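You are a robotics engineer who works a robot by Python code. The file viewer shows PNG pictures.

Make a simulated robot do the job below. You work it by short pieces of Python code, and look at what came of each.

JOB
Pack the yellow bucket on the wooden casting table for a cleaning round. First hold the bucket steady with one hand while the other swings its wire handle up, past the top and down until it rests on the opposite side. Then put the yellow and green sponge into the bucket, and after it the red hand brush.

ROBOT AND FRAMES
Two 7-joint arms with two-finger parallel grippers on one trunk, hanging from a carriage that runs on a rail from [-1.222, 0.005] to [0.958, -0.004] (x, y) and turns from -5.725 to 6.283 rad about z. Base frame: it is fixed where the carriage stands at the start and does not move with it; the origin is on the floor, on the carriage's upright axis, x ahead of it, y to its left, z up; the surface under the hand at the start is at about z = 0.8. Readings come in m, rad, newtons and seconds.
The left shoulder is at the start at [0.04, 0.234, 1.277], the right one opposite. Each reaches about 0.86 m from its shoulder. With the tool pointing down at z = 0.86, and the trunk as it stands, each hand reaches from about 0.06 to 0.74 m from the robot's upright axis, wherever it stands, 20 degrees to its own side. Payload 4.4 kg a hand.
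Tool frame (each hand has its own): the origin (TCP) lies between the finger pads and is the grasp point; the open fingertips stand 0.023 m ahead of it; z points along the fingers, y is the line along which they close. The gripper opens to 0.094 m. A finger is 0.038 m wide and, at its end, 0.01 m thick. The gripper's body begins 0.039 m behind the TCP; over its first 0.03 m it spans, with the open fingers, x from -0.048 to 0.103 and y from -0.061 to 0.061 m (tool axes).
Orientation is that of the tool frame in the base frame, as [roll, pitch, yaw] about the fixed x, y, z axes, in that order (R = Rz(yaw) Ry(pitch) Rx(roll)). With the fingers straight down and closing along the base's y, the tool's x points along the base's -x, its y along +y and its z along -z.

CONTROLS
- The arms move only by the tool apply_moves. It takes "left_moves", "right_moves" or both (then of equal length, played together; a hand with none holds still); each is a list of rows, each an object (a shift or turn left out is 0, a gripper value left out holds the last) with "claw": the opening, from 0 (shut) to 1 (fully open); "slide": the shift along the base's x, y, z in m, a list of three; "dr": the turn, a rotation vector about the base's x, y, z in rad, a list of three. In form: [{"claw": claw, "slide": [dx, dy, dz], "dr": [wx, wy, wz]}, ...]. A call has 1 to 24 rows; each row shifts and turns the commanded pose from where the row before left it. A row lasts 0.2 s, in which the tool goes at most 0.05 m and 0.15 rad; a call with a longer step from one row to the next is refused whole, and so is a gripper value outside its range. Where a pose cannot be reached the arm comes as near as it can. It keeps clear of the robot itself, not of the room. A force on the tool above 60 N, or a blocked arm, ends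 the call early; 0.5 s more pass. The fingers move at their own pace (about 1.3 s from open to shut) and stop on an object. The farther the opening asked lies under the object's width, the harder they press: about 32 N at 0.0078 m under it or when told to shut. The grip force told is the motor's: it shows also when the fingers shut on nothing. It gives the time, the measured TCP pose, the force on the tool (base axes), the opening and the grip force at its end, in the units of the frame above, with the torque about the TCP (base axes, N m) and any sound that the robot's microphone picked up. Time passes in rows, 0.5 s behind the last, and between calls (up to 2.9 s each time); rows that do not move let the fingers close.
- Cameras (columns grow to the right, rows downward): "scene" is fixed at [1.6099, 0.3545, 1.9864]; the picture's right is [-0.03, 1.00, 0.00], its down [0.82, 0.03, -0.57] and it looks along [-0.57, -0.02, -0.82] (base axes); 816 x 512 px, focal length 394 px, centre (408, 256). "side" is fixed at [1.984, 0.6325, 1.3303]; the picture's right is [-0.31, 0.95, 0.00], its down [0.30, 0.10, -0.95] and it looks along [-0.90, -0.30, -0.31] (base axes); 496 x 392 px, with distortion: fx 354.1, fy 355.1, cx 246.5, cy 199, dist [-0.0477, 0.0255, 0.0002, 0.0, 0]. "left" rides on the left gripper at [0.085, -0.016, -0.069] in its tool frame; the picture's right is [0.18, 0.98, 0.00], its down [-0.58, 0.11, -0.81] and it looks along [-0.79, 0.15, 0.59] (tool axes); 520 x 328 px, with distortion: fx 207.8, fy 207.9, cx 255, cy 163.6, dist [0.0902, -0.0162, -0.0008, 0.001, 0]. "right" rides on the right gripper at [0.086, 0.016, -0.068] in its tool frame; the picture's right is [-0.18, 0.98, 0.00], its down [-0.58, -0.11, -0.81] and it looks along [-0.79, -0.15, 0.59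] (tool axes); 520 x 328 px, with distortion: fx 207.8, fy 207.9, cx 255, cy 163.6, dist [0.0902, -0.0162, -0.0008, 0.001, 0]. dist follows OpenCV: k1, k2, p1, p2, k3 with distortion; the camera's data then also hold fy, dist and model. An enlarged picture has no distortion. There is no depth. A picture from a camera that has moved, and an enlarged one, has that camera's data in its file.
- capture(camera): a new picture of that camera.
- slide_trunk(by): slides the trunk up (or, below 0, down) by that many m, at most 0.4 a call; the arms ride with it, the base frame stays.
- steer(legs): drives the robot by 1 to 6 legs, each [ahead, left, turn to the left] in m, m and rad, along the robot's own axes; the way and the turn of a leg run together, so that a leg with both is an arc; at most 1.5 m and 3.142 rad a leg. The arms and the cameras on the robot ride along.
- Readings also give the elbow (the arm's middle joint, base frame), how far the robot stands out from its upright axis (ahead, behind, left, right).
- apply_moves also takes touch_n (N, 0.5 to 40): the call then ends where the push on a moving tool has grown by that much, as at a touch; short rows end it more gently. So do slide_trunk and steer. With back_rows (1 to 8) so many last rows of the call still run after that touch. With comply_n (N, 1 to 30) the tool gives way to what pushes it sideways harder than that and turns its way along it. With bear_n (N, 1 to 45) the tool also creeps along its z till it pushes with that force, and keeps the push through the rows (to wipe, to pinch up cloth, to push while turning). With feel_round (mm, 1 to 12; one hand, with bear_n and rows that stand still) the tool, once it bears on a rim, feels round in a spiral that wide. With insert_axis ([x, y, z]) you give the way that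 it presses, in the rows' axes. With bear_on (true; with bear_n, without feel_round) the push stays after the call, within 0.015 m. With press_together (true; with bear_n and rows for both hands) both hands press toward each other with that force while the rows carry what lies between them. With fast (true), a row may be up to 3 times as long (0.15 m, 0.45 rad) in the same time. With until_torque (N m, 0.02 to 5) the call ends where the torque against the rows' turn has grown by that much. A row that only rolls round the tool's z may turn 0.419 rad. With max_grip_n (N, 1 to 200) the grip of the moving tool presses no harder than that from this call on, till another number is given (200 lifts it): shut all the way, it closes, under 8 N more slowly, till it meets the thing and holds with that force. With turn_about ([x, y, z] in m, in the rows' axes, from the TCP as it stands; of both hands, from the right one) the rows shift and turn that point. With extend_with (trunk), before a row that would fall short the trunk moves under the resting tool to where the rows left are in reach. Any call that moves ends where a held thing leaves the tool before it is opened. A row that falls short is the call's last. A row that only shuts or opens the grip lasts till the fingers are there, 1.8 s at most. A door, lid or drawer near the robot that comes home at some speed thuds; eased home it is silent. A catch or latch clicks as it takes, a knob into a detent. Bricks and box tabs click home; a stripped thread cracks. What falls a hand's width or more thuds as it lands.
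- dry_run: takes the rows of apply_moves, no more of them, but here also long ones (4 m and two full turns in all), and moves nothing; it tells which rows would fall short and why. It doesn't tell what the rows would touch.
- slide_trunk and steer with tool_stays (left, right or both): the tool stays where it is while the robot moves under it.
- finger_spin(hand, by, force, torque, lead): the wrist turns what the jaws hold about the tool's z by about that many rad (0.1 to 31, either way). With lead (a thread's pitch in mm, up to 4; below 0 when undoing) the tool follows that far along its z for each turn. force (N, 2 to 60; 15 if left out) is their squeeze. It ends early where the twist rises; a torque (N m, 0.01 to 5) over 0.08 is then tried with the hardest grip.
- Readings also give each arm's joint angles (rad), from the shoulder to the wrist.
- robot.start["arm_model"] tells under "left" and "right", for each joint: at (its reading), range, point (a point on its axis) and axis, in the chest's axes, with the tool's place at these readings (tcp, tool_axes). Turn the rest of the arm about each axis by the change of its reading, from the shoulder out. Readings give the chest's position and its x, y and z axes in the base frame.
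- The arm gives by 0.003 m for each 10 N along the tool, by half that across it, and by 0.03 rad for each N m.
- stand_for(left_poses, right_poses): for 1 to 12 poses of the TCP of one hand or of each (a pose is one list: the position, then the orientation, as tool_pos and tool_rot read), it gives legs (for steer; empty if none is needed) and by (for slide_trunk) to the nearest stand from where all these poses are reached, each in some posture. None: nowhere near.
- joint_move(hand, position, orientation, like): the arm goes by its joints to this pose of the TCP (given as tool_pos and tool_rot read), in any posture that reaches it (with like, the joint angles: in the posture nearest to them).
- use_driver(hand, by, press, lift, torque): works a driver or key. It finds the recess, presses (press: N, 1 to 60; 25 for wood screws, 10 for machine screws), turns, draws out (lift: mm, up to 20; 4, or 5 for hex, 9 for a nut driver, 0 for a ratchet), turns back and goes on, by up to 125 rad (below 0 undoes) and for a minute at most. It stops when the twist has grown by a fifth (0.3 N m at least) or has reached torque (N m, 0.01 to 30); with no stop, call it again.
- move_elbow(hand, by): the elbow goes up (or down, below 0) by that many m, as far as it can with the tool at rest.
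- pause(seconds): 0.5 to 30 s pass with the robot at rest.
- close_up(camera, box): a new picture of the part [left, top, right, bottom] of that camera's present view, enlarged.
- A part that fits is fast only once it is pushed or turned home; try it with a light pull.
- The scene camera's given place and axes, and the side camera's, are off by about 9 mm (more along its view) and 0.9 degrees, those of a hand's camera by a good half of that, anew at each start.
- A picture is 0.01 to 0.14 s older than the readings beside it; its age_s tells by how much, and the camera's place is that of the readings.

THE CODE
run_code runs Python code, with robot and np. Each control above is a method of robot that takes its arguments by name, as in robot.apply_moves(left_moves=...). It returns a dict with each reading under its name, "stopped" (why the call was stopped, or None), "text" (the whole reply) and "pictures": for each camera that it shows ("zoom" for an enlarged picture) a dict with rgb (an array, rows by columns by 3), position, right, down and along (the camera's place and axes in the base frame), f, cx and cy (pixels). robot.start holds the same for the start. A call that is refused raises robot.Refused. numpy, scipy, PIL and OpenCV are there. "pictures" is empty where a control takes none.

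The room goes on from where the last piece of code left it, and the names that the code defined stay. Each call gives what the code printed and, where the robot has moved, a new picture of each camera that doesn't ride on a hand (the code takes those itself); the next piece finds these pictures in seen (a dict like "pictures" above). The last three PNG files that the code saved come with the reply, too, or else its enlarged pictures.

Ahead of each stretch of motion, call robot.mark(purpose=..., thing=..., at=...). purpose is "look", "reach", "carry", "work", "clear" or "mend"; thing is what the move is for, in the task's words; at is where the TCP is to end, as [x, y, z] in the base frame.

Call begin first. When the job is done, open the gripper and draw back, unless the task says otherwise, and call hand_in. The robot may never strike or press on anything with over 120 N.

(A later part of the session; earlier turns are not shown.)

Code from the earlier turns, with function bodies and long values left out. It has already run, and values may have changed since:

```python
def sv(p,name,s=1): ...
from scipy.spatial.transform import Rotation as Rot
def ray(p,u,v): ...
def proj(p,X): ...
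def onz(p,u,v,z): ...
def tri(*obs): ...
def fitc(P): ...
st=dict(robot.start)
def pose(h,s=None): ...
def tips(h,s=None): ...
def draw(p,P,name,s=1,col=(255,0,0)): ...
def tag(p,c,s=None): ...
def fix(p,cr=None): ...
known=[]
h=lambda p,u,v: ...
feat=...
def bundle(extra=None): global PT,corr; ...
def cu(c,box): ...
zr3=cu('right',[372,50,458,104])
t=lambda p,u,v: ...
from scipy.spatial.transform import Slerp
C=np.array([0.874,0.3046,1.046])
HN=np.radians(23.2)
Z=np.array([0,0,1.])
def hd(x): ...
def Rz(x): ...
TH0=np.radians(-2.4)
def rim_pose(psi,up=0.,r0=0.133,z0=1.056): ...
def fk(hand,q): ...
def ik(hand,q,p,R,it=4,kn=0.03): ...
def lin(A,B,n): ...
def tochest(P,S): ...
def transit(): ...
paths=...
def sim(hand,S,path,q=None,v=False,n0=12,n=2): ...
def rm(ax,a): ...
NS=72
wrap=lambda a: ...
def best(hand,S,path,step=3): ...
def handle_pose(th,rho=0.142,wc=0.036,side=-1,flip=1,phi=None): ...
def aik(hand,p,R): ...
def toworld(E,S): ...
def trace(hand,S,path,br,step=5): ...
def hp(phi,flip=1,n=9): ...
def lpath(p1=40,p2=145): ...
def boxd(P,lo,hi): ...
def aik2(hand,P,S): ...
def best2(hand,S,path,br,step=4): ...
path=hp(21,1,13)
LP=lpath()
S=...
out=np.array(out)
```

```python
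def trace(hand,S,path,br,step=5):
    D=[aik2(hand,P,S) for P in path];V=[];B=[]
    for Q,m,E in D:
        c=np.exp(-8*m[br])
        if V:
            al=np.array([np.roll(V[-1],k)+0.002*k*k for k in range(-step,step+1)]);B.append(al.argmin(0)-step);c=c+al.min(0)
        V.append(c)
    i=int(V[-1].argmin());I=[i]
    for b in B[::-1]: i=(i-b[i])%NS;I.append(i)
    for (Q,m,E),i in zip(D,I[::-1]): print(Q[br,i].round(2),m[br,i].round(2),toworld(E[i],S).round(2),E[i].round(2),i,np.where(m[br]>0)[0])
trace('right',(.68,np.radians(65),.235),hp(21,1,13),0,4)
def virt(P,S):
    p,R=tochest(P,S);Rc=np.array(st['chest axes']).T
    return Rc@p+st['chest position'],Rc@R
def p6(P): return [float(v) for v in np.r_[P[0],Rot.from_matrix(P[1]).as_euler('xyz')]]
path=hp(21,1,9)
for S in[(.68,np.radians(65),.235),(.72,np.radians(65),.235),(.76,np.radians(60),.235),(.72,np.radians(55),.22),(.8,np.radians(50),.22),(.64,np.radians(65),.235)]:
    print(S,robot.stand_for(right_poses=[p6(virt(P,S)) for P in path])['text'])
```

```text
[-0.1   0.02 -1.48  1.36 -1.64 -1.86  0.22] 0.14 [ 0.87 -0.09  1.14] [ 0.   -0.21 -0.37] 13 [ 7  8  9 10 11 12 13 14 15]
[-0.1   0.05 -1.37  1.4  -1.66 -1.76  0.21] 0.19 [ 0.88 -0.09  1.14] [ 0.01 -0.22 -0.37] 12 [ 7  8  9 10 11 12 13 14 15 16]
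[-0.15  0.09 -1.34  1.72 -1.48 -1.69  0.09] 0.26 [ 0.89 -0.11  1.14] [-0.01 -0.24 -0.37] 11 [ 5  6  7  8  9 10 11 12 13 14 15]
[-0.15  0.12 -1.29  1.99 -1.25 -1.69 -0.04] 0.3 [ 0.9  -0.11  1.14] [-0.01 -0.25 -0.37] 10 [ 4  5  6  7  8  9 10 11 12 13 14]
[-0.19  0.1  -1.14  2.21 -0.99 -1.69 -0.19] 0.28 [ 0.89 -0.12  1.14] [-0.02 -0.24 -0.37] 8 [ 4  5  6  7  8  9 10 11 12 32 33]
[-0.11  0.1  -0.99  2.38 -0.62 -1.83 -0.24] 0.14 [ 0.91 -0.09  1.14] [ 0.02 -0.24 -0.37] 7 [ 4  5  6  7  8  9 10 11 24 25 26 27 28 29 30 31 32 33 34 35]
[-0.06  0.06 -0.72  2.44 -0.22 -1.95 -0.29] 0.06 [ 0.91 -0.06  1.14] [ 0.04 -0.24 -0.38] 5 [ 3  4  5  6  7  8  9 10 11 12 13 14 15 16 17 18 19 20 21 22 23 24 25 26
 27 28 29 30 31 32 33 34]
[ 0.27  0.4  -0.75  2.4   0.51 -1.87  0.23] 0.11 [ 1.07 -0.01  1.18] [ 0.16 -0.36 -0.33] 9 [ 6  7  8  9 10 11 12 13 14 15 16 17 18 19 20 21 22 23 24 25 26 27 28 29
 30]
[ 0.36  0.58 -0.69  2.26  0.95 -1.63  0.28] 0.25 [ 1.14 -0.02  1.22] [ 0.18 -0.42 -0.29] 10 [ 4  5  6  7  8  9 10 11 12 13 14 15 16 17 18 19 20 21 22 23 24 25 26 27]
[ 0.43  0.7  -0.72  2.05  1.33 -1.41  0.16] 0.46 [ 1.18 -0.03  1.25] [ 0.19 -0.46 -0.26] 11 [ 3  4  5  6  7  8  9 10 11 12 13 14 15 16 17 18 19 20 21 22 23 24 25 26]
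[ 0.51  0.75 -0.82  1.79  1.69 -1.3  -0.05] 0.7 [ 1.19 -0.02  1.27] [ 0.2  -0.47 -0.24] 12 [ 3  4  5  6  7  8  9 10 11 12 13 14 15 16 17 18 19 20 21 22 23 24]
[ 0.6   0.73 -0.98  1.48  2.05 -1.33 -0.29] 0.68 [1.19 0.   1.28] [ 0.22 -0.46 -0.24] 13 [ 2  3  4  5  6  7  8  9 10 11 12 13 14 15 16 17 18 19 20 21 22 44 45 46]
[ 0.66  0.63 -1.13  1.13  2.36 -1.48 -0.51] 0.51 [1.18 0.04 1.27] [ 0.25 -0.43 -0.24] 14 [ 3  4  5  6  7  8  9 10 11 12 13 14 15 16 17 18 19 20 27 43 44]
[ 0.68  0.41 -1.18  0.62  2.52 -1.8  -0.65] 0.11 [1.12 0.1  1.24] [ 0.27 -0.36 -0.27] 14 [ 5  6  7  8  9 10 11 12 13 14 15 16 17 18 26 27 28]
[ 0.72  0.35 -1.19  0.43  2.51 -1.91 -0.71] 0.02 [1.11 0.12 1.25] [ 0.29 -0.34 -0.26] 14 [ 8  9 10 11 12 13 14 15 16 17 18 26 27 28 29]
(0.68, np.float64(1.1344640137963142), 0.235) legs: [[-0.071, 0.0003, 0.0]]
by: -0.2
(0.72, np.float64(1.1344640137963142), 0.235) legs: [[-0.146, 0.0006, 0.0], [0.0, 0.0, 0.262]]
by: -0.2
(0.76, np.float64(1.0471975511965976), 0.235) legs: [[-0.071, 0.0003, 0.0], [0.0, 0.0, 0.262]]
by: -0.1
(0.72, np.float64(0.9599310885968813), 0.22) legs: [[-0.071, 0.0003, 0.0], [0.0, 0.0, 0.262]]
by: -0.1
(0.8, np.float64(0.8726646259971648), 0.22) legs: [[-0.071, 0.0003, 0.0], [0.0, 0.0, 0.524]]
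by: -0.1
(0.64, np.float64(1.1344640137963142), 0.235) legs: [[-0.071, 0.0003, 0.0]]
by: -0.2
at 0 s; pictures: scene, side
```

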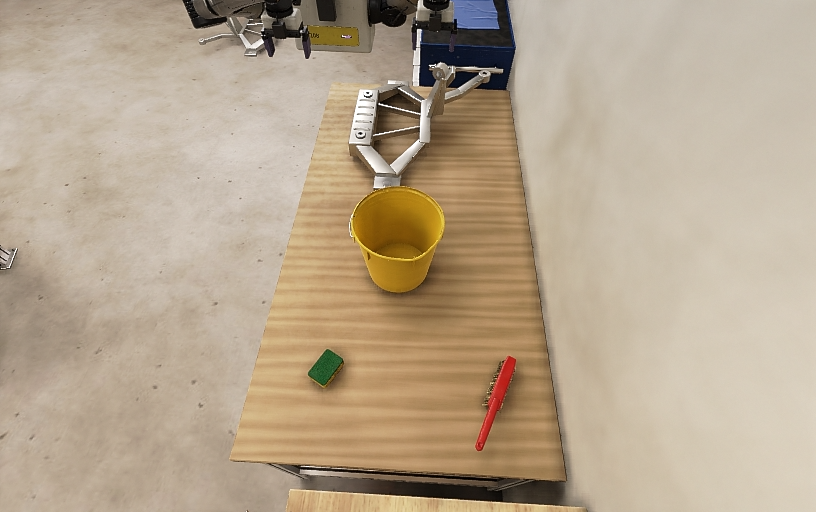

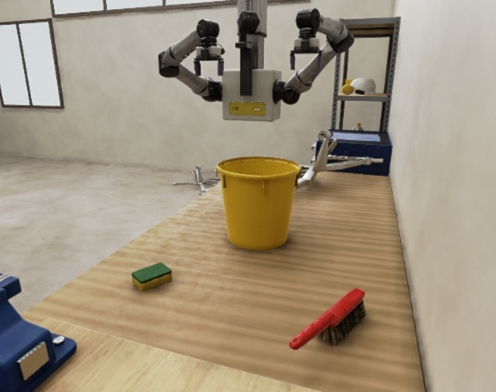

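```python
def rim_pose(psi,up=0.,r0=0.134,z0=1.056):
    e=hd(HN+np.radians(psi));tl=np.radians(6)
    z=-(Z*np.cos(tl)+e*np.sin(tl)); x=hd(HN+np.radians(psi)+(1 if psi<90 else -1)*np.pi/2)
    p=np.r_[C[:2],z0]+r0*e-z*up
    return p,np.c_[x,np.cross(z,x),z]
def lpath(p1=32,p2=148):
    A=rim_pose(p1,0.05);B=rim_pose(p2,0.05);M=lin(A,B,2)[0];M=(C+0.19*hd(HN+np.pi/2)+0.075*Z,M[1])
    return [rim_pose(p1,0.07),rim_pose(p1),A,M,B,rim_pose(p2)]
LP=lpath()
for dz in(.21,.24,.27):
    print(dz)
    for x in np.arange(.56,.85,.04):
        print(round(x,2),[ (int(o[1]),float(o[3].round(2)),float(o[4].round(2))) for o in out if abs(o[0]-x)<1e-3 and abs(o[2]-dz)<1e-3 and 40<o[1]<75])
S=(.62,np.radians(54),.245)
trace('left',S,LP,0,8);trace('right',S,hp(21,1,13)[:8],0,4)
```

```text
0.21
0.56 [(43, 0.2, -1.05), (49, 0.14, -1.03), (55, 0.08, -1.01), (61, 0.02, -1.04), (67, -0.03, -1.02), (73, -0.09, -1.01)]
0.6 [(43, 0.18, -1.02), (49, 0.14, -1.0), (55, 0.09, -1.04), (61, 0.04, -1.02), (67, -0.02, -1.02), (73, -0.09, -0.02)]
0.64 [(43, 0.12, -1.0), (49, 0.11, -1.04), (55, 0.08, -1.02), (61, 0.05, -1.01), (67, -0.02, 0.05), (73, -0.08, -0.01)]
0.68 [(43, 0.02, -1.04), (49, 0.03, -1.02), (55, 0.02, -1.01), (61, -0.0, 0.07), (67, -0.02, 0.05), (73, -0.05, -0.02)]
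0.72 [(43, -0.17, -1.02), (49, -0.1, -1.01), (55, -0.05, 0.06), (61, -0.03, 0.13), (67, -0.03, 0.06), (73, -0.04, -0.01)]
0.76 [(43, -0.45, -1.0), (49, -0.36, 0.04), (55, -0.27, 0.18), (61, -0.2, 0.15), (67, -0.17, 0.08), (73, -0.16, 0.02)]
0.8 [(43, -0.25, -0.0), (49, -0.29, 0.15), (55, -0.32, 0.24), (61, -0.34, 0.18), (67, -0.35, 0.12), (73, -0.35, 0.06)]
0.84 [(43, -0.43, 0.1), (49, -0.47, 0.24), (55, -0.51, 0.28), (61, -0.54, 0.23), (67, -0.56, 0.18), (73, -0.57, 0.12)]
0.24
0.56 [(43, 0.25, -1.06), (49, 0.19, -1.04), (55, 0.14, -1.02), (61, 0.08, -1.0), (67, 0.03, -1.04), (73, -0.02, -1.03)]
0.6 [(43, 0.25, -1.04), (49, 0.2, -1.02), (55, 0.15, -1.06), (61, 0.09, -1.04), (67, 0.03, -1.02), (73, -0.03, -1.01)]
0.64 [(43, 0.23, -1.02), (49, 0.2, -1.06), (55, 0.16, -1.04), (61, 0.1, -1.02), (67, 0.04, -1.01), (73, -0.02, 0.01)]
0.68 [(43, 0.12, -1.06), (49, 0.12, -1.04), (55, 0.12, -1.02), (61, 0.1, -1.01), (67, 0.06, 0.04), (73, 0.0, 0.03)]
0.72 [(43, -0.03, -1.04), (49, -0.03, -1.02), (55, -0.04, -1.01), (61, -0.04, 0.04), (67, -0.03, 0.1), (73, -0.03, 0.04)]
0.76 [(43, -0.19, -1.02), (49, -0.18, -1.01), (55, -0.2, 0.02), (61, -0.22, 0.16), (67, -0.22, 0.13), (73, -0.21, 0.07)]
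0.8 [(43, -0.32, -1.01), (49, -0.36, -0.02), (55, -0.39, 0.13), (61, -0.41, 0.22), (67, -0.42, 0.17), (73, -0.42, 0.11)]
0.84 [(43, -0.52, -1.01), (49, -0.57, 0.08), (55, -0.6, 0.21), (61, -0.6, 0.27), (67, -0.6, 0.22), (73, -0.6, 0.17)]
0.27
0.56 [(43, 0.31, -1.02), (49, 0.26, -1.06), (55, 0.2, -1.04), (61, 0.15, -1.02), (67, 0.1, -1.0), (73, 0.04, -1.05)]
0.6 [(43, 0.3, -1.06), (49, 0.26, -1.04), (55, 0.21, -1.02), (61, 0.15, -1.06), (67, 0.09, -1.04), (73, 0.03, -1.03)]
0.64 [(43, 0.2, -1.04), (49, 0.21, -1.02), (55, 0.21, -1.06), (61, 0.15, -1.04), (67, 0.1, -1.02), (73, 0.04, -1.01)]
0.68 [(43, 0.06, -1.02), (49, 0.06, -1.06), (55, 0.06, -1.04), (61, 0.07, -1.02), (67, 0.08, -1.01), (73, 0.07, -0.01)]
0.72 [(43, -0.08, -1.06), (49, -0.09, -1.04), (55, -0.1, -1.02), (61, -0.1, -1.01), (67, -0.1, 0.0), (73, -0.09, 0.1)]
0.76 [(43, -0.24, -1.04), (49, -0.26, -1.03), (55, -0.28, -1.01), (61, -0.29, -0.01), (67, -0.3, 0.12), (73, -0.29, 0.12)]
0.8 [(43, -0.43, -1.03), (49, -0.47, -1.02), (55, -0.5, -1.01), (61, -0.52, 0.09), (67, -0.53, 0.22), (73, -0.53, 0.16)]
0.84 [(43, -0.6, -1.02), (49, -1.0, -1.01), (55, -1.01, 0.04), (61, -1.01, 0.17), (67, -1.01, 0.27), (73, -1.01, 0.22)]
[ 1.21  0.1  -1.69  1.15  1.39 -1.34 -0.46] 0.5 [0.65 0.46 1.38] [ 0.39  0.24 -0.14] 20 [ 5  6  7  8  9 10 11 12 13 14 15 16 17 18 19 20 21 22 23 24 25 26 27 28
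 29 30 31]
[ 1.1   0.05 -1.71  1.    1.34 -1.24 -0.54] 0.35 [0.66 0.43 1.35] [ 0.37  0.22 -0.18] 20 [ 8  9 10 11 12 13 14 15 16 17 18 19 20 21 22 23 24 25 26 27 28 29 30 31]
[ 1.18  0.09 -1.69  1.12  1.37 -1.31 -0.48] 0.48 [0.65 0.45 1.37] [ 0.39  0.24 -0.15] 20 [ 5  6  7  8  9 10 11 12 13 14 15 16 17 18 19 20 21 22 23 24 25 26 27 28
 29 30 31]
[ 1.22  0.56 -1.76  1.65  1.25 -1.21 -0.95] 0.79 [0.5  0.52 1.4 ] [ 0.35  0.41 -0.12] 20 [ 0  1  2  3  4  5  6  7  8  9 10 11 12 13 14 15 16 17 18 19 20 21 22 23
 24 25 26 27 28 29]
[ 1.03  0.62 -1.79  2.11  0.85 -1.28 -1.05] 0.4 [0.46 0.5  1.35] [ 0.31  0.43 -0.17] 20 [ 1  2  3  4  5  6  7  8  9 10 11 12 13 14 15 16 17 18 19 20 21 22 23 24
 25 26 27 28 29]
[ 0.94  0.59 -1.8   1.98  0.78 -1.21 -1.09] 0.35 [0.46 0.49 1.32] [ 0.3   0.42 -0.2 ] 20 [ 1  2  3  4  5  6  7  8  9 10 11 12 13 14 15 16 17 18 19 20 21 22 23 24
 25 26 27 28 29]
[-0.05  0.13 -1.5   1.44 -1.62 -1.69  0.25] 0.31 [ 0.84 -0.13  1.15] [ 0.02 -0.25 -0.37] 14 [ 5  6  7  8  9 10 11 12 13 14 15 16 17 18 19]
[ 0.01  0.15 -1.47  1.46 -1.57 -1.65  0.24] 0.33 [ 0.86 -0.12  1.15] [ 0.05 -0.26 -0.37] 14 [ 5  6  7  8  9 10 11 12 13 14 15 16 17 18 19]
[-0.02  0.21 -1.43  1.77 -1.35 -1.59  0.09] 0.41 [ 0.87 -0.14  1.15] [ 0.04 -0.28 -0.37] 13 [ 4  5  6  7  8  9 10 11 12 13 14 15 16 17 18 19]
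[-0.08  0.22 -1.29  2.03 -1.11 -1.54 -0.08] 0.42 [ 0.86 -0.15  1.15] [ 0.02 -0.29 -0.37] 11 [ 3  4  5  6  7  8  9 10 11 12 13 14 15 16 17 18]
[ 0.04  0.24 -1.24  2.22 -0.72 -1.69 -0.14] 0.29 [ 0.9  -0.12  1.15] [ 0.07 -0.3  -0.37] 11 [ 3  4  5  6  7  8  9 10 11 12 13 14 15 16 17 18 29 30 31 32 33 34]
[ 0.21  0.29 -1.14  2.34 -0.26 -1.83 -0.05] 0.18 [ 0.95 -0.08  1.17] [ 0.13 -0.31 -0.36] 11 [ 3  4  5  6  7  8  9 10 11 12 13 14 15 16 17 18 19 20 21 22 23 24 25 26
 27 28 29 30 31 32 33 34]
[ 0.36  0.38 -1.    2.34  0.25 -1.82  0.09] 0.18 [ 1.01 -0.06  1.19] [ 0.18 -0.35 -0.33] 11 [ 3  4  5  6  7  8  9 10 11 12 13 14 15 16 17 18 19 20 21 22 23 24 25 26
 27 28 29 30 31 32]
[ 0.48  0.48 -0.89  2.23  0.71 -1.69  0.15] 0.28 [ 1.06 -0.05  1.23] [ 0.22 -0.39 -0.3 ] 11 [ 4  5  6  7  8  9 10 11 12 13 14 15 16 17 18 19 20 21 22 23 24 25 26 27
 28 29 30]
at 0 s; pictures: none, as the robot has not moved
```

```python
def upd(r,show=True):
    global st
    st.update({k:v for k,v in r.items() if k!='pictures'})
    if show: print(r['text'])
    return r
def L(x): return [round(float(v),4) for v in x]
def leg(x1,h1):
    x0,y0,h0=st['robot x, y, heading'];th=h1-h0
    d=np.array([x1-x0,-0.00413*(x1-x0),0]);k=1 if abs(th)<1e-4 else (th/2)/np.sin(th/2)
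    v=Rz(-(h0+th/2))@d*k
    return [float(v[0]),float(v[1]),float(th)]
robot.mark(purpose='reach',thing='yellow bucket',at=L(rim_pose(32)[0]))
upd(robot.slide_trunk(by=0.245),False)
upd(robot.steer(legs=[leg(0.64,np.radians(55))]))
```

```text
time_s: 7.4
left_tool_pos: [0.6041, 0.6175, 1.6448]
left_tool_rot: [-3.141, 0.001, -2.172]
left_wrist_force: [-0.6, 0.2, -0.7]
left_wrist_torque: [0.0, 0.01, 0.01]
left_width: 0.094
left_grip_force: 0.1
left_joint angles: [-0.433, 2.372, 0.616, 1.517, 2.278, -1.628, 0.387]
left_elbow: [0.3481, 0.4195, 1.7653]
right_tool_pos: [0.9576, 0.4066, 1.6215]
right_tool_rot: [3.14, 0.0, -2.176]
right_wrist_force: [0.6, 0.1, -0.1]
right_wrist_torque: [0.02, 0.0, -0.02]
right_width: 0.0937
right_grip_force: 0.0
right_joint angles: [1.915, 0.253, -1.321, 1.377, -1.288, 1.95, -1.92]
right_elbow: [1.106, 0.1469, 1.6553]
trunk travel left (down, up): [-0.659, 0.111]
robot x, y, heading: [0.6397, -0.0056, 0.97]
stands out: [0.566, 0.094, 0.564, 0.375]
chest position: [0.6412, -0.0032, 1.5215]
chest axes: [[0.5672, 0.8236, -0.0001], [-0.8236, 0.5672, 0.0001], [0.0001, 0.0, 1.0]]
cut short: leg 1
at 7 s; pictures: scene, side
```

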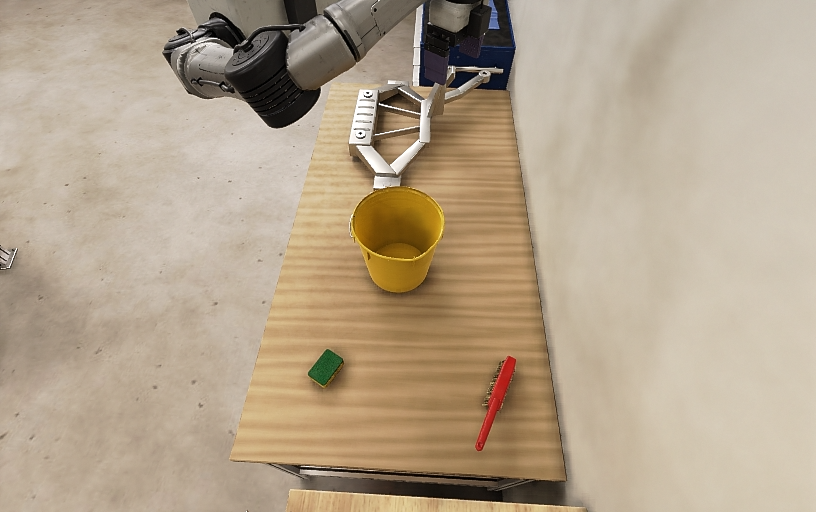

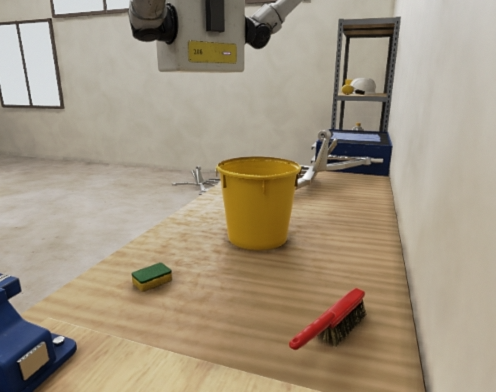

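```python
def stand():
    c=st['chest position'];a=st['chest axes'][0];return (c[0],np.arctan2(a[1],a[0]),c[2]-1.2771)
PHI=np.radians(21)
S=stand()
PR=handle_pose(np.radians(25),0.21);Q,m,E=aik2('right',PR,S);print(PR[0],m[0].round(2)[:30])
qr=Q[0,14];print(qr)
q0=np.array(st['right_joint angles'])
for k in np.linspace(0,1,11):
    p,R,J,_=fk('right',q0+(qr-q0)*k);print(toworld(p,S).round(2),p.round(2),toworld(J[5],S).round(2))
PL=rim_pose(32,0.14);Q,m,E=aik2('left',PL,S);ql=Q[0,21];print(ql)
q0=np.array(st['left_joint angles'])
for k in np.linspace(0,1,11):
    p,R,J,_=fk('left',q0+(ql-q0)*k);print(toworld(p,S).round(2),toworld(J[3],S).round(2),toworld(J[5],S).round(2))
def row(A,B,claw=None):
    d={'slide':[float(v) for v in B[0]-A[0]],'dr':[float(v) for v in Rot.from_matrix(B[1]@A[1].T).as_rotvec()]}
    if claw is not None: d['claw']=float(claw)
    return d
def rows(hand,path,claws=None,start=None):
    P=[start or pose(hand)]+list(path)
    return [row(P[i],P[i+1],None if claws is None else (claws if np.isscalar(claws) else claws[i])) for i in range(len(path))]
print(robot.dry_run(right_moves=rows('right',[PR]+hp(21,1,13)[:8]))['text'])
print(robot.dry_run(left_moves=rows('left',[PL]+LP))['text'])
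```

```text
[0.7151 0.1618 1.1403] [-0.24 -0.17 -0.09 -0.01  0.07  0.14  0.2   0.25  0.28  0.31  0.33  0.34
  0.3   0.23  0.15  0.08  0.01 -0.06 -0.13 -0.19 -0.25 -0.31 -0.36 -0.4
 -0.44 -0.47 -0.49 -0.5  -0.49 -0.48]
[ 0.0038  0.1687 -1.609   2.0101 -1.2207 -1.8552 -0.013 ]
[0.96 0.41 1.62] [ 0.52 -0.03  0.1 ] [0.96 0.41 1.78]
[0.91 0.46 1.52] [0.53 0.04 0.  ] [0.96 0.44 1.68]
[0.85 0.48 1.44] [ 0.52  0.1  -0.08] [0.94 0.45 1.57]
[0.8  0.49 1.38] [ 0.49  0.15 -0.14] [0.92 0.43 1.47]
[0.75 0.48 1.34] [ 0.46  0.18 -0.18] [0.89 0.41 1.38]
[0.72 0.47 1.31] [ 0.43  0.2  -0.22] [0.85 0.36 1.3 ]
[0.71 0.44 1.28] [ 0.4   0.19 -0.25] [0.8  0.31 1.25]
[0.71 0.4  1.24] [ 0.37  0.17 -0.28] [0.75 0.25 1.21]
[0.72 0.34 1.2 ] [ 0.32  0.13 -0.32] [0.7  0.18 1.19]
[0.72 0.26 1.17] [ 0.26  0.08 -0.35] [0.65 0.12 1.19]
[0.71 0.16 1.14] [ 0.18  0.03 -0.38] [0.61 0.05 1.2 ]
[ 1.3645  0.1561 -1.7415  1.3192  1.5184 -1.3661 -0.398 ]
[0.6  0.62 1.64] [0.35 0.42 1.77] [0.6  0.62 1.81]
[0.48 0.66 1.61] [0.26 0.41 1.72] [0.46 0.66 1.77]
[0.39 0.68 1.54] [0.21 0.4  1.65] [0.35 0.69 1.7 ]
[0.35 0.68 1.43] [0.18 0.4  1.57] [0.3  0.7  1.59]
[0.38 0.68 1.33] [0.19 0.41 1.49] [0.31 0.71 1.47]
[0.46 0.66 1.24] [0.23 0.43 1.42] [0.39 0.71 1.37]
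[0.57 0.63 1.18] [0.29 0.46 1.37] [0.51 0.7  1.31]
[0.7  0.59 1.16] [0.38 0.49 1.35] [0.65 0.67 1.29]
[0.81 0.53 1.16] [0.48 0.5  1.35] [0.78 0.61 1.3 ]
[0.89 0.47 1.17] [0.57 0.5  1.39] [0.89 0.53 1.33]
[0.96 0.43 1.2 ] [0.66 0.48 1.44] [0.97 0.44 1.36]
right hand would fall short: row 1, 2, 3, 4, 5 (row 1: joint 2, 6 at its end (1 is at the shoulder); short by 0.122 m and 0.349 rad; another posture of the arm reaches the last pose; with extend_with the robot looks for a place from which the rows are in reach)
left hand would fall short: row 1, 2, 3, 4, 5, 6, 7 (row 1: joint 1, 2 at its end (1 is at the shoulder); short by 0.259 m and 0.681 rad; another posture of the arm reaches the last pose; with extend_with the robot looks for a place from which the rows are in reach)
at 7 s; pictures: scene, side
```

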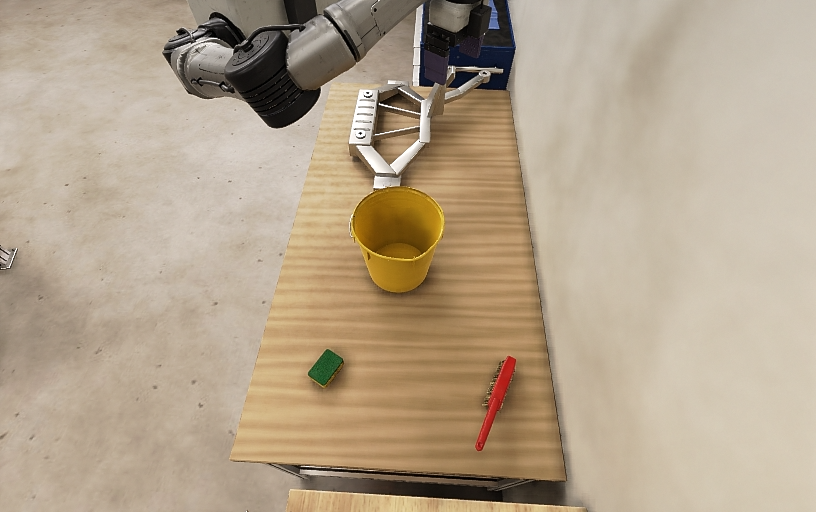

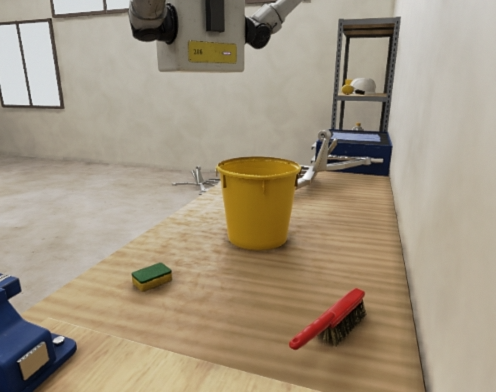

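```python
def jm(hand,P,q):
    return upd(robot.joint_move(hand=hand,position=p6(P)[:3],orientation=p6(P)[3:],like=[float(v) for v in q]))
qr=aik2('right',PR,S)[0][0,11]
robot.mark(purpose='reach',thing='wire handle',at=L(handle_pose(TH0)[0]))
try:
    r=jm('right',PR,qr)
    if not r['stopped']:
        robot.mark(purpose='reach',thing='yellow bucket',at=L(rim_pose(32)[0]))
        jm('left',PL,ql)
except robot.Refused as e: print('refused',e)
R1=tag(robot.capture(camera='right')['pictures']['right'],'right');sv(R1,'a.png',2)
```

```text
time_s: 12.7
left_tool_pos: [0.6044, 0.6174, 1.6447]
left_tool_rot: [-3.141, 0.001, -2.172]
left_wrist_force: [0.4, 0.5, -0.2]
left_wrist_torque: [0.02, -0.03, 0.02]
left_width: 0.094
left_grip_force: 0.2
left_joint angles: [-0.433, 2.372, 0.616, 1.518, 2.278, -1.628, 0.387]
left_elbow: [0.3481, 0.4195, 1.7653]
right_tool_pos: [0.7146, 0.1615, 1.1409]
right_tool_rot: [-1.984, 0.156, -0.834]
right_wrist_force: [0.2, 0.3, -0.2]
right_wrist_torque: [0.01, 0.0, 0.0]
right_width: 0.0937
right_grip_force: 0.1
right_joint angles: [-0.236, 0.147, -1.379, 2.007, -1.365, -1.592, -0.086]
right_elbow: [0.8288, -0.1838, 1.1577]
trunk travel left (down, up): [-0.659, 0.111]
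robot x, y, heading: [0.64, -0.0057, 0.972]
stands out: [0.54, 0.106, 0.564, 0.329]
chest position: [0.6416, -0.0034, 1.5218]
chest axes: [[0.567, 0.8237, -0.0001], [-0.8237, 0.567, 0.0], [0.0, 0.0001, 1.0]]
time_s: 17.9
left_tool_pos: [0.9583, 0.4268, 1.1952]
left_tool_rot: [-3.036, 0.0, 2.533]
left_wrist_force: [0.5, -0.1, -0.2]
left_wrist_torque: [0.02, -0.02, -0.03]
left_width: 0.094
left_grip_force: 0.1
left_joint angles: [1.335, 0.164, -1.693, 1.316, 1.48, -1.4, -0.408]
left_elbow: [0.6496, 0.4785, 1.4274]
right_tool_pos: [0.7147, 0.1617, 1.1408]
right_tool_rot: [-1.982, 0.156, -0.834]
right_wrist_force: [-0.4, 0.3, -0.4]
right_wrist_torque: [0.01, -0.01, 0.0]
right_width: 0.0937
right_grip_force: 0.1
right_joint angles: [-0.236, 0.147, -1.379, 2.009, -1.367, -1.592, -0.087]
right_elbow: [0.8288, -0.1838, 1.1577]
trunk travel left (down, up): [-0.659, 0.111]
robot x, y, heading: [0.64, -0.0057, 0.972]
stands out: [0.605, 0.106, 0.336, 0.328]
chest position: [0.6416, -0.0033, 1.5213]
chest axes: [[0.567, 0.8237, -0.0001], [-0.8237, 0.567, 0.0], [0.0, 0.0001, 1.0]]
at 18 s; pictures: scene, side, a.png
```

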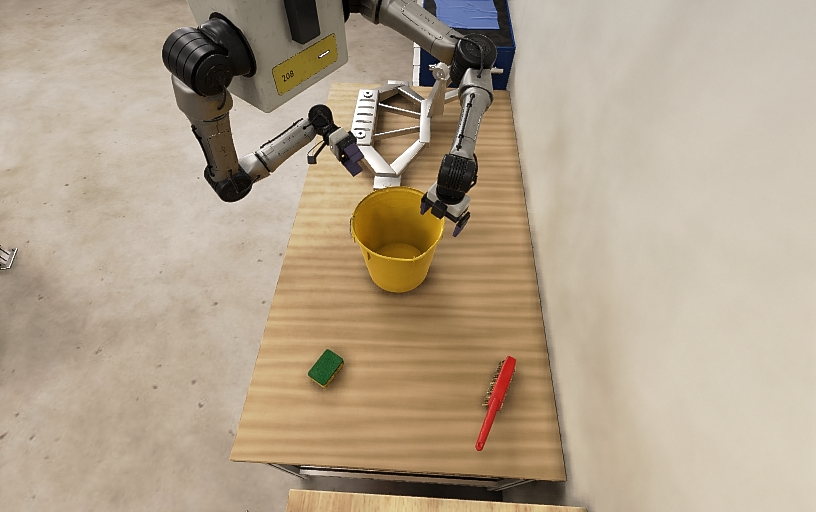

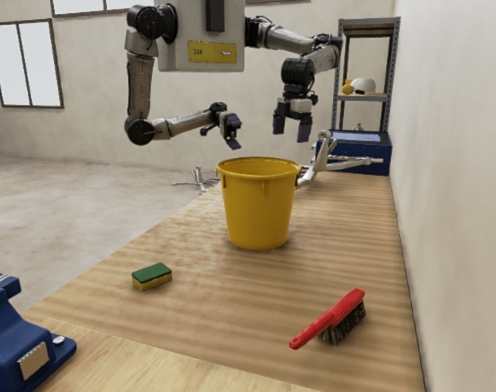

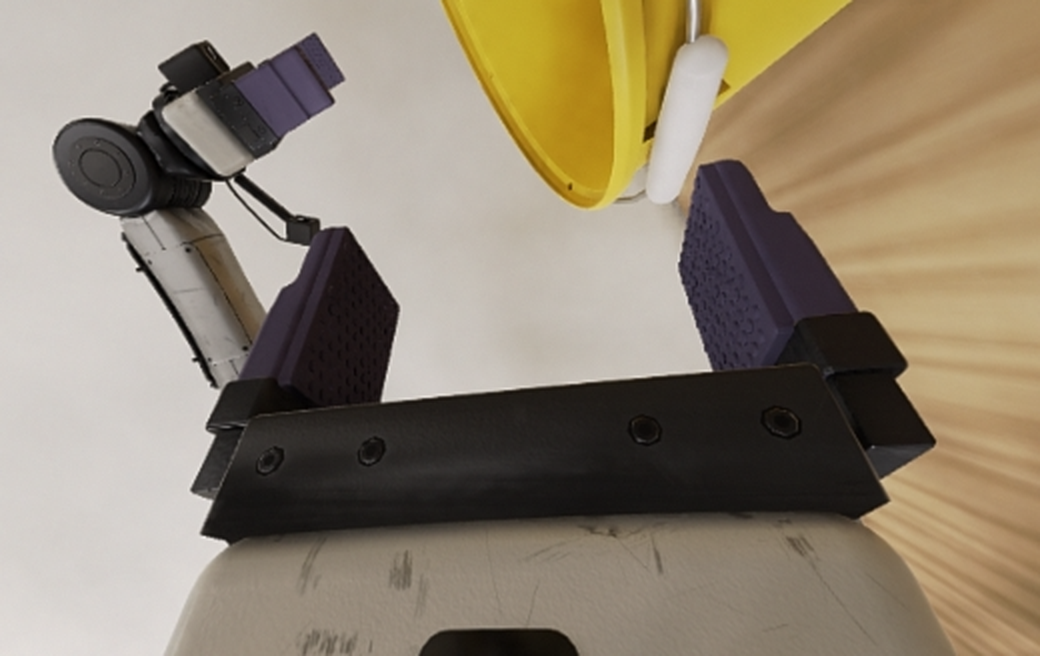

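```python
RH=0.1447
def model(th=TH0):
    n=hd(HN);a=hd(HN+np.pi/2);u=-n*np.cos(th)+Z*np.sin(th)
    P=[C+0.1385*hd(x)+[0,0,0.015] for x in np.radians(np.arange(0,360,6))]
    P+=[C+RH*(u*np.cos(x)+a*np.sin(x)) for x in np.radians(np.arange(-90,91,6)) if abs(x)>.33]
    P+=[C+RH*u+a*w for w in np.linspace(-.0442,.0442,9)]
    return np.array(P)
R1z=cu('right',[240,0,400,115]);draw(fix(R1z),model(),'a.png',3)
dz1=cu('side',[195,90,335,200]);draw(fix(dz1),np.vstack([model(),tips('left'),tips('right')]),'b.png',3)
sz1=cu('scene',[320,130,490,270]);draw(fix(sz1),np.vstack([model(),tips('left'),tips('right')]),'c.png',2)
rp_=hp(21,1,13);lp_=[rim_pose(32)]*8+LP[2:]+[LP[-1]]*3
print(robot.dry_run(right_moves=rows('right',rp_),left_moves=rows('left',lp_))['text'])
```

```text
right hand would fall short: row 14, 15 (row 14: joint 6 at its end (1 is at the shoulder); short by 0.028 m and 0.175 rad; the last pose is in reach with the trunk moved by -0.2 m; with extend_with the robot looks for a place from which the rows are in reach)
at 18 s; pictures: scene, side, a.png, b.png, c.png
```

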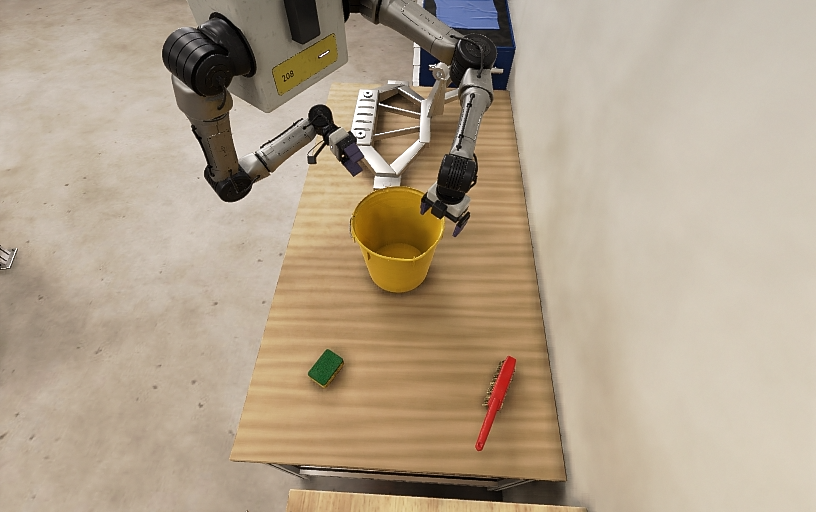

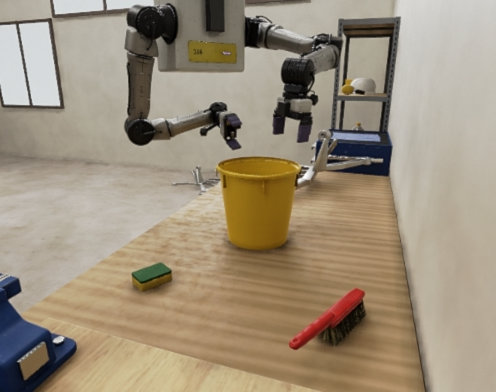

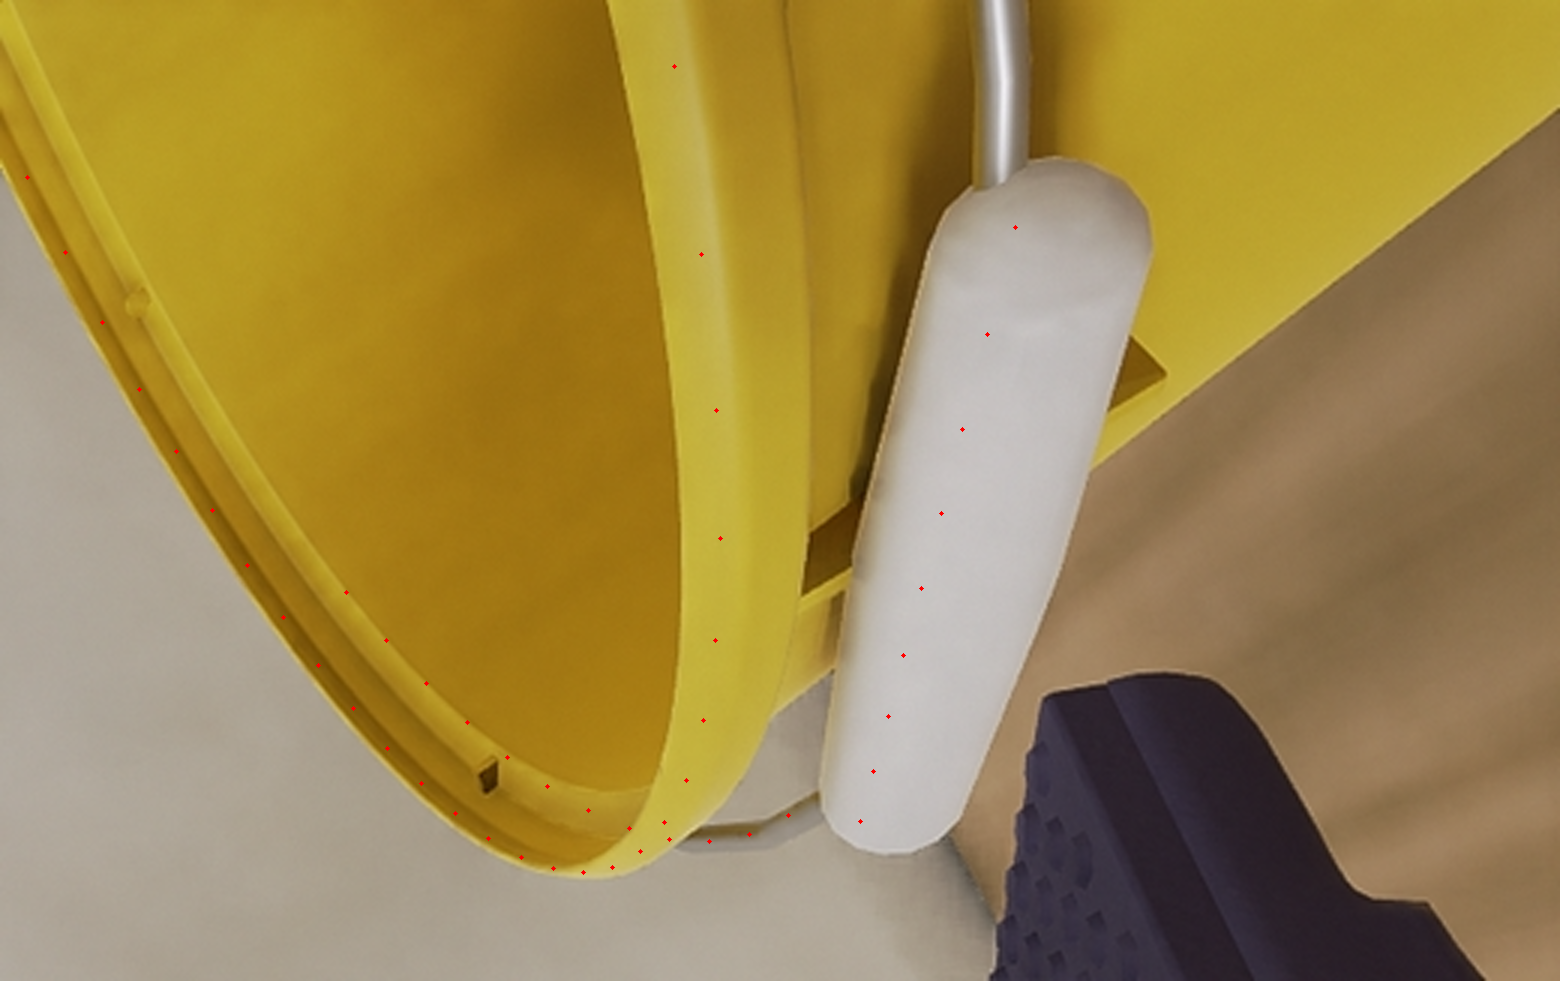

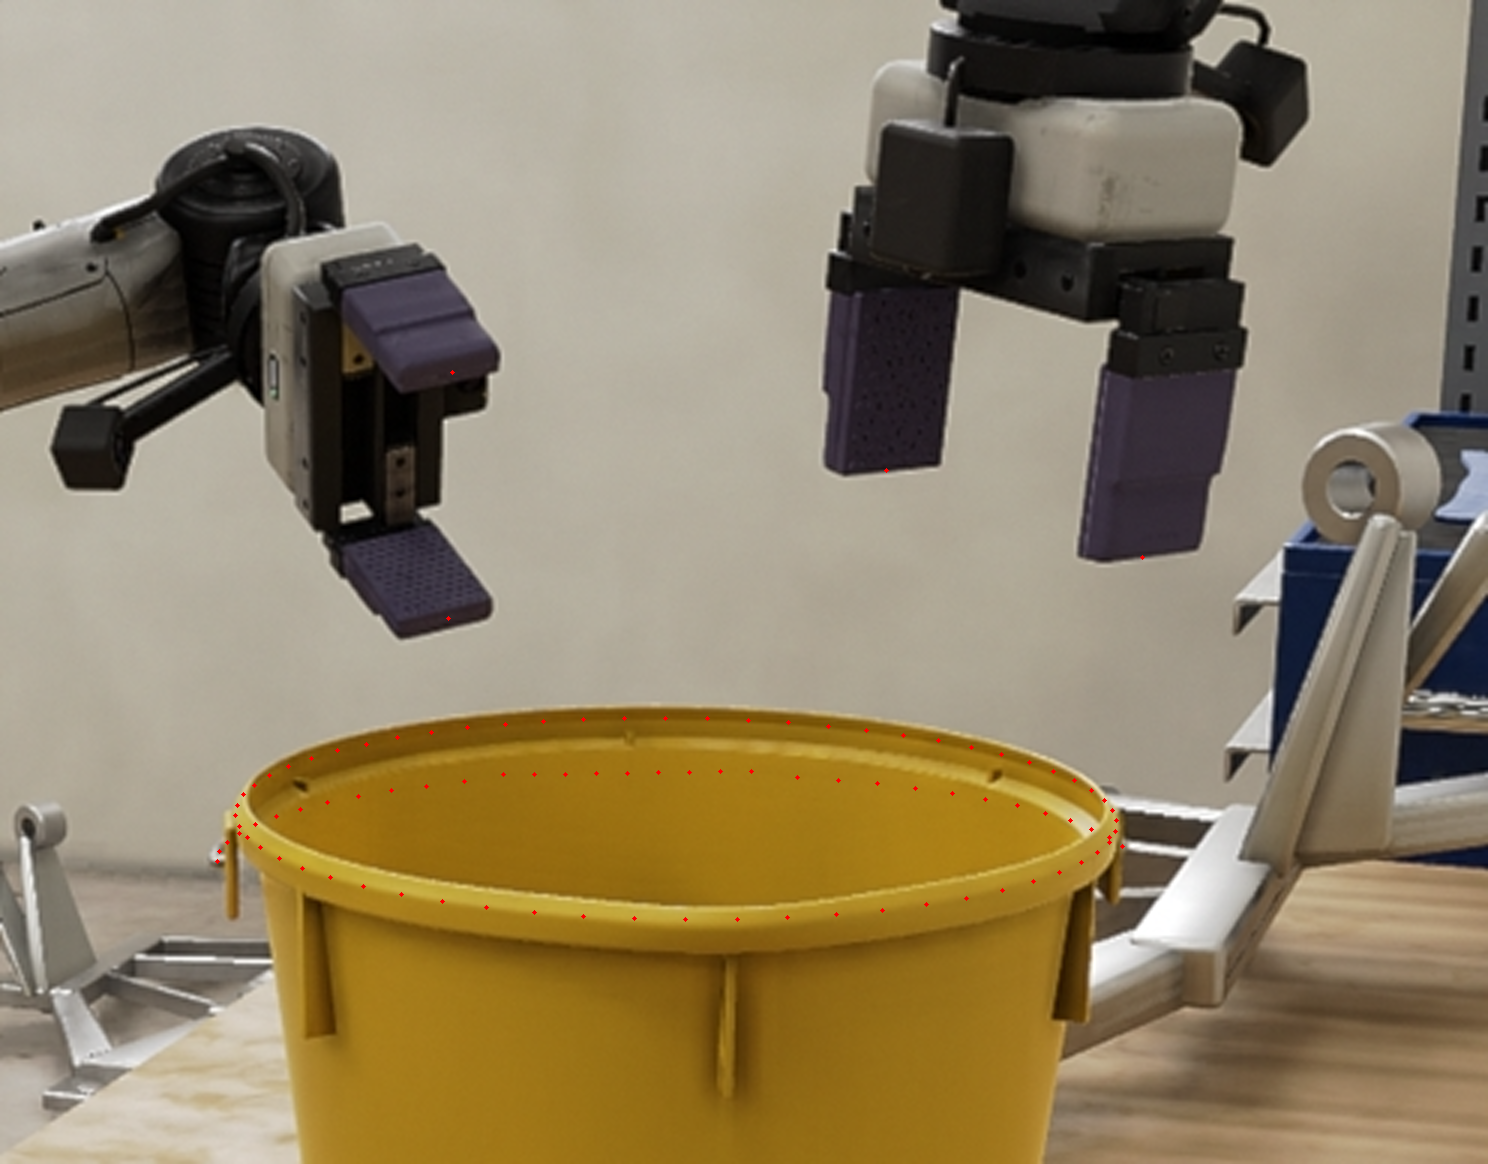

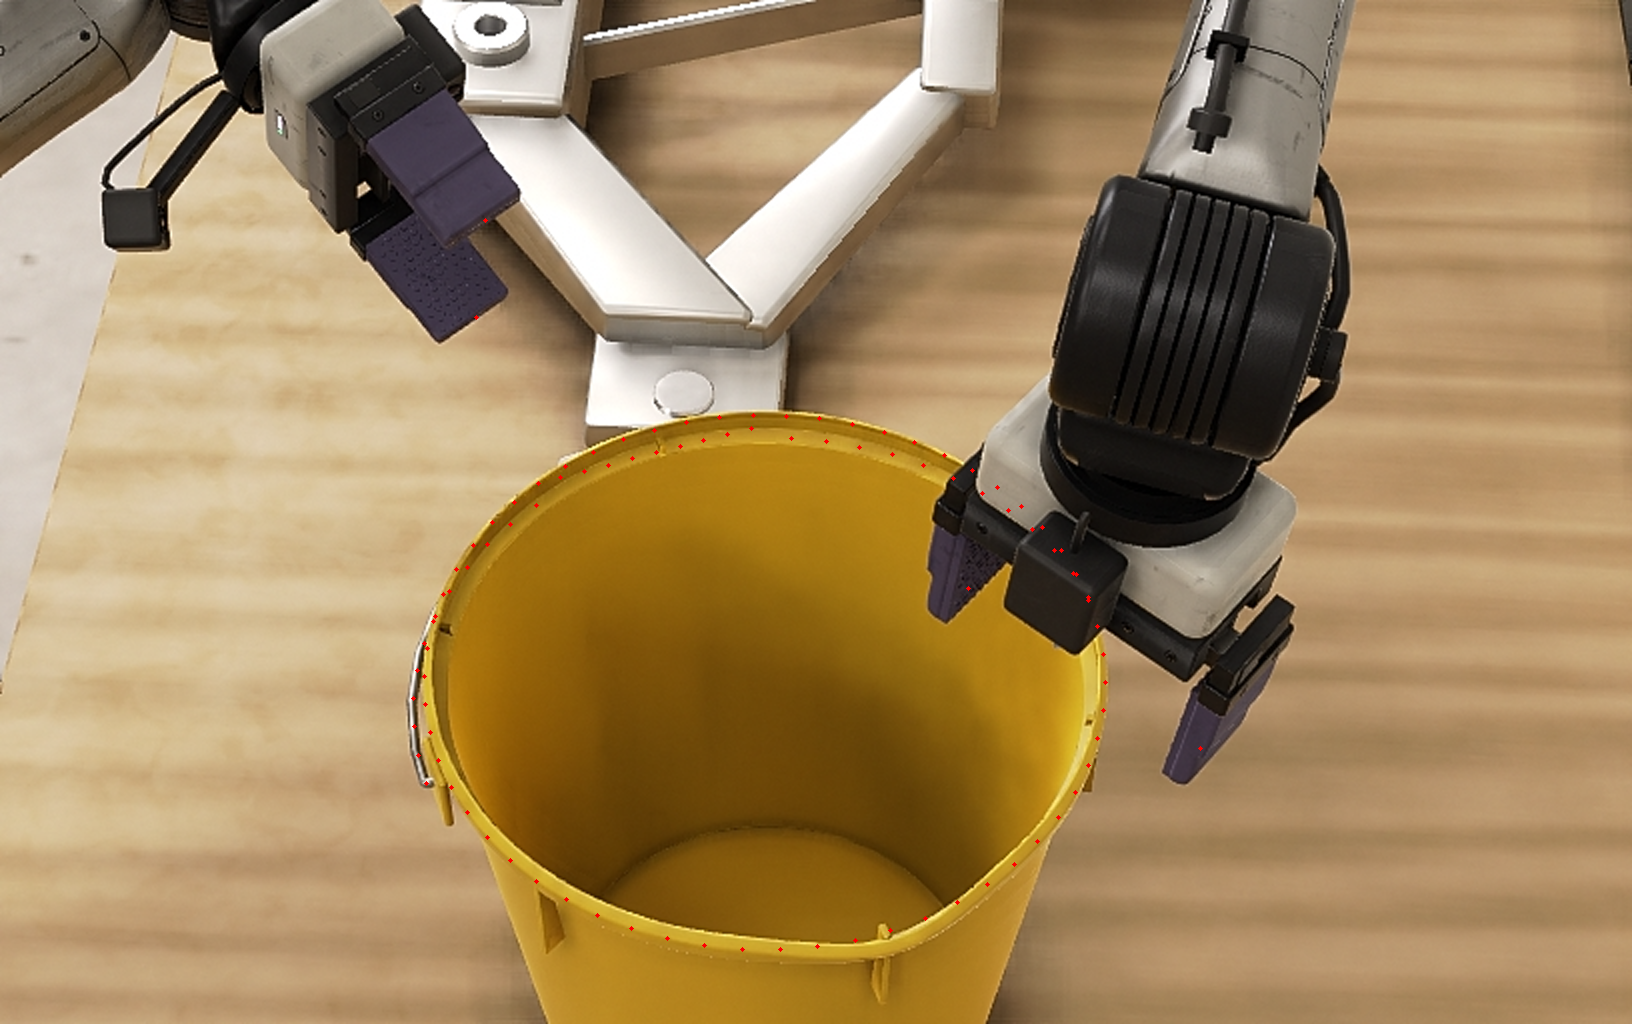

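```python
p,R=pose('right');w=st['right_width']/2
for uv,X in(((347,228),(.018,-w,.0225)),((399,305),(-.018,-w,.0225)),((700,167),(.018,w,.0225)),((680,263),(-.018,w,.0225))):
    print(uv,proj(fix(R1),p+R@X)*2);known.append((R1,uv[0]/2,uv[1]/2,p+R@np.array(X)))
for X,uv in zip(np.vstack([tips('left'),tips('right')]),[(884,468),(1140,555),(448,378),(446,622)]): known.append((dz1,uv[0]/3,uv[1]/3,X))
feat['n3'].append(t(R1z,488,777));feat['n1'].append(t(R1z,138,302));feat['ribtop'].append(t(R1z,801,604))
feat['gripR']=[t(zr3,283,682),t(R1z,1058,205)]
def ease(A,B,n):
    s=Slerp([0,1],Rot.from_matrix([A[1],B[1]]));k=np.arange(1,n+1)/n;k=np.clip(0.4*k+0.6*(1-np.cos(np.pi*k))/2,0,1)
    return [(A[0]+(B[0]-A[0])*x,s(x).as_matrix()) for x in k]
G1=rim_pose(32,r0=0.1345)
lp_=ease(pose('left'),G1,8)+[G1]
B=handle_pose(np.radians(-2.8),0.168)
rp_=ease(pose('right'),B,8)+[B]
robot.mark(purpose='reach',thing='yellow bucket',at=L(G1[0]))
r=upd(robot.apply_moves(left_moves=rows('left',lp_,[.5]*8+[0]),right_moves=rows('right',rp_,.48),max_grip_n=14))
R2=tag(robot.capture(camera='right')['pictures']['right'],'right');draw(fix(R2),model(),'a.png',3)
dz2=cu('side',[195,110,335,220]);draw(fix(dz2),np.vstack([model(),tips('left'),tips('right')]),'b.png',3)
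sz2=cu('scene',[320,150,490,290]);draw(fix(sz2),np.vstack([model(),tips('left'),tips('right')]),'c.png',2)
```

```text
(347, 228) [[341.2434 233.9219]]
(399, 305) [[394.143 311.661]]
(700, 167) [[687.4765 178.3619]]
(680, 263) [[669.578  277.1084]]
time_s: 22.9
left_tool_pos: [0.9518, 0.4157, 1.0583]
left_tool_rot: [-3.031, 0.003, 2.534]
left_wrist_force: [0.7, 0.5, 0.9]
left_wrist_torque: [-0.31, 0.01, 0.05]
left_width: 0.0122
left_grip_force: 12.5
left_joint angles: [1.122, 0.075, -1.768, 1.066, 1.37, -1.222, -0.515]
left_elbow: [0.6634, 0.437, 1.352]
right_tool_pos: [0.7256, 0.182, 1.0367]
right_tool_rot: [-1.523, -0.018, -0.797]
right_wrist_force: [-0.4, -0.2, 0.0]
right_wrist_torque: [0.02, -0.02, -0.01]
right_width: 0.0462
right_grip_force: 0.1
right_joint angles: [-0.11, 0.087, -1.41, 1.398, -1.698, -1.642, 0.253]
right_elbow: [0.8378, -0.1349, 1.148]
left joints allow a turn about the tool's z of: [2.443, -4.014]
right joints allow a turn about the tool's z of: [2.618, -3.316]
trunk travel left (down, up): [-0.659, 0.111]
robot x, y, heading: [0.64, -0.0057, 0.972]
stands out: [0.594, 0.094, 0.309, 0.304]
chest position: [0.6416, -0.0032, 1.5212]
chest axes: [[0.567, 0.8237, 0.0001], [-0.8237, 0.567, 0.0], [0.0, -0.0001, 1.0]]
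at 23 s; pictures: scene, side, a.png, b.png, c.png
```

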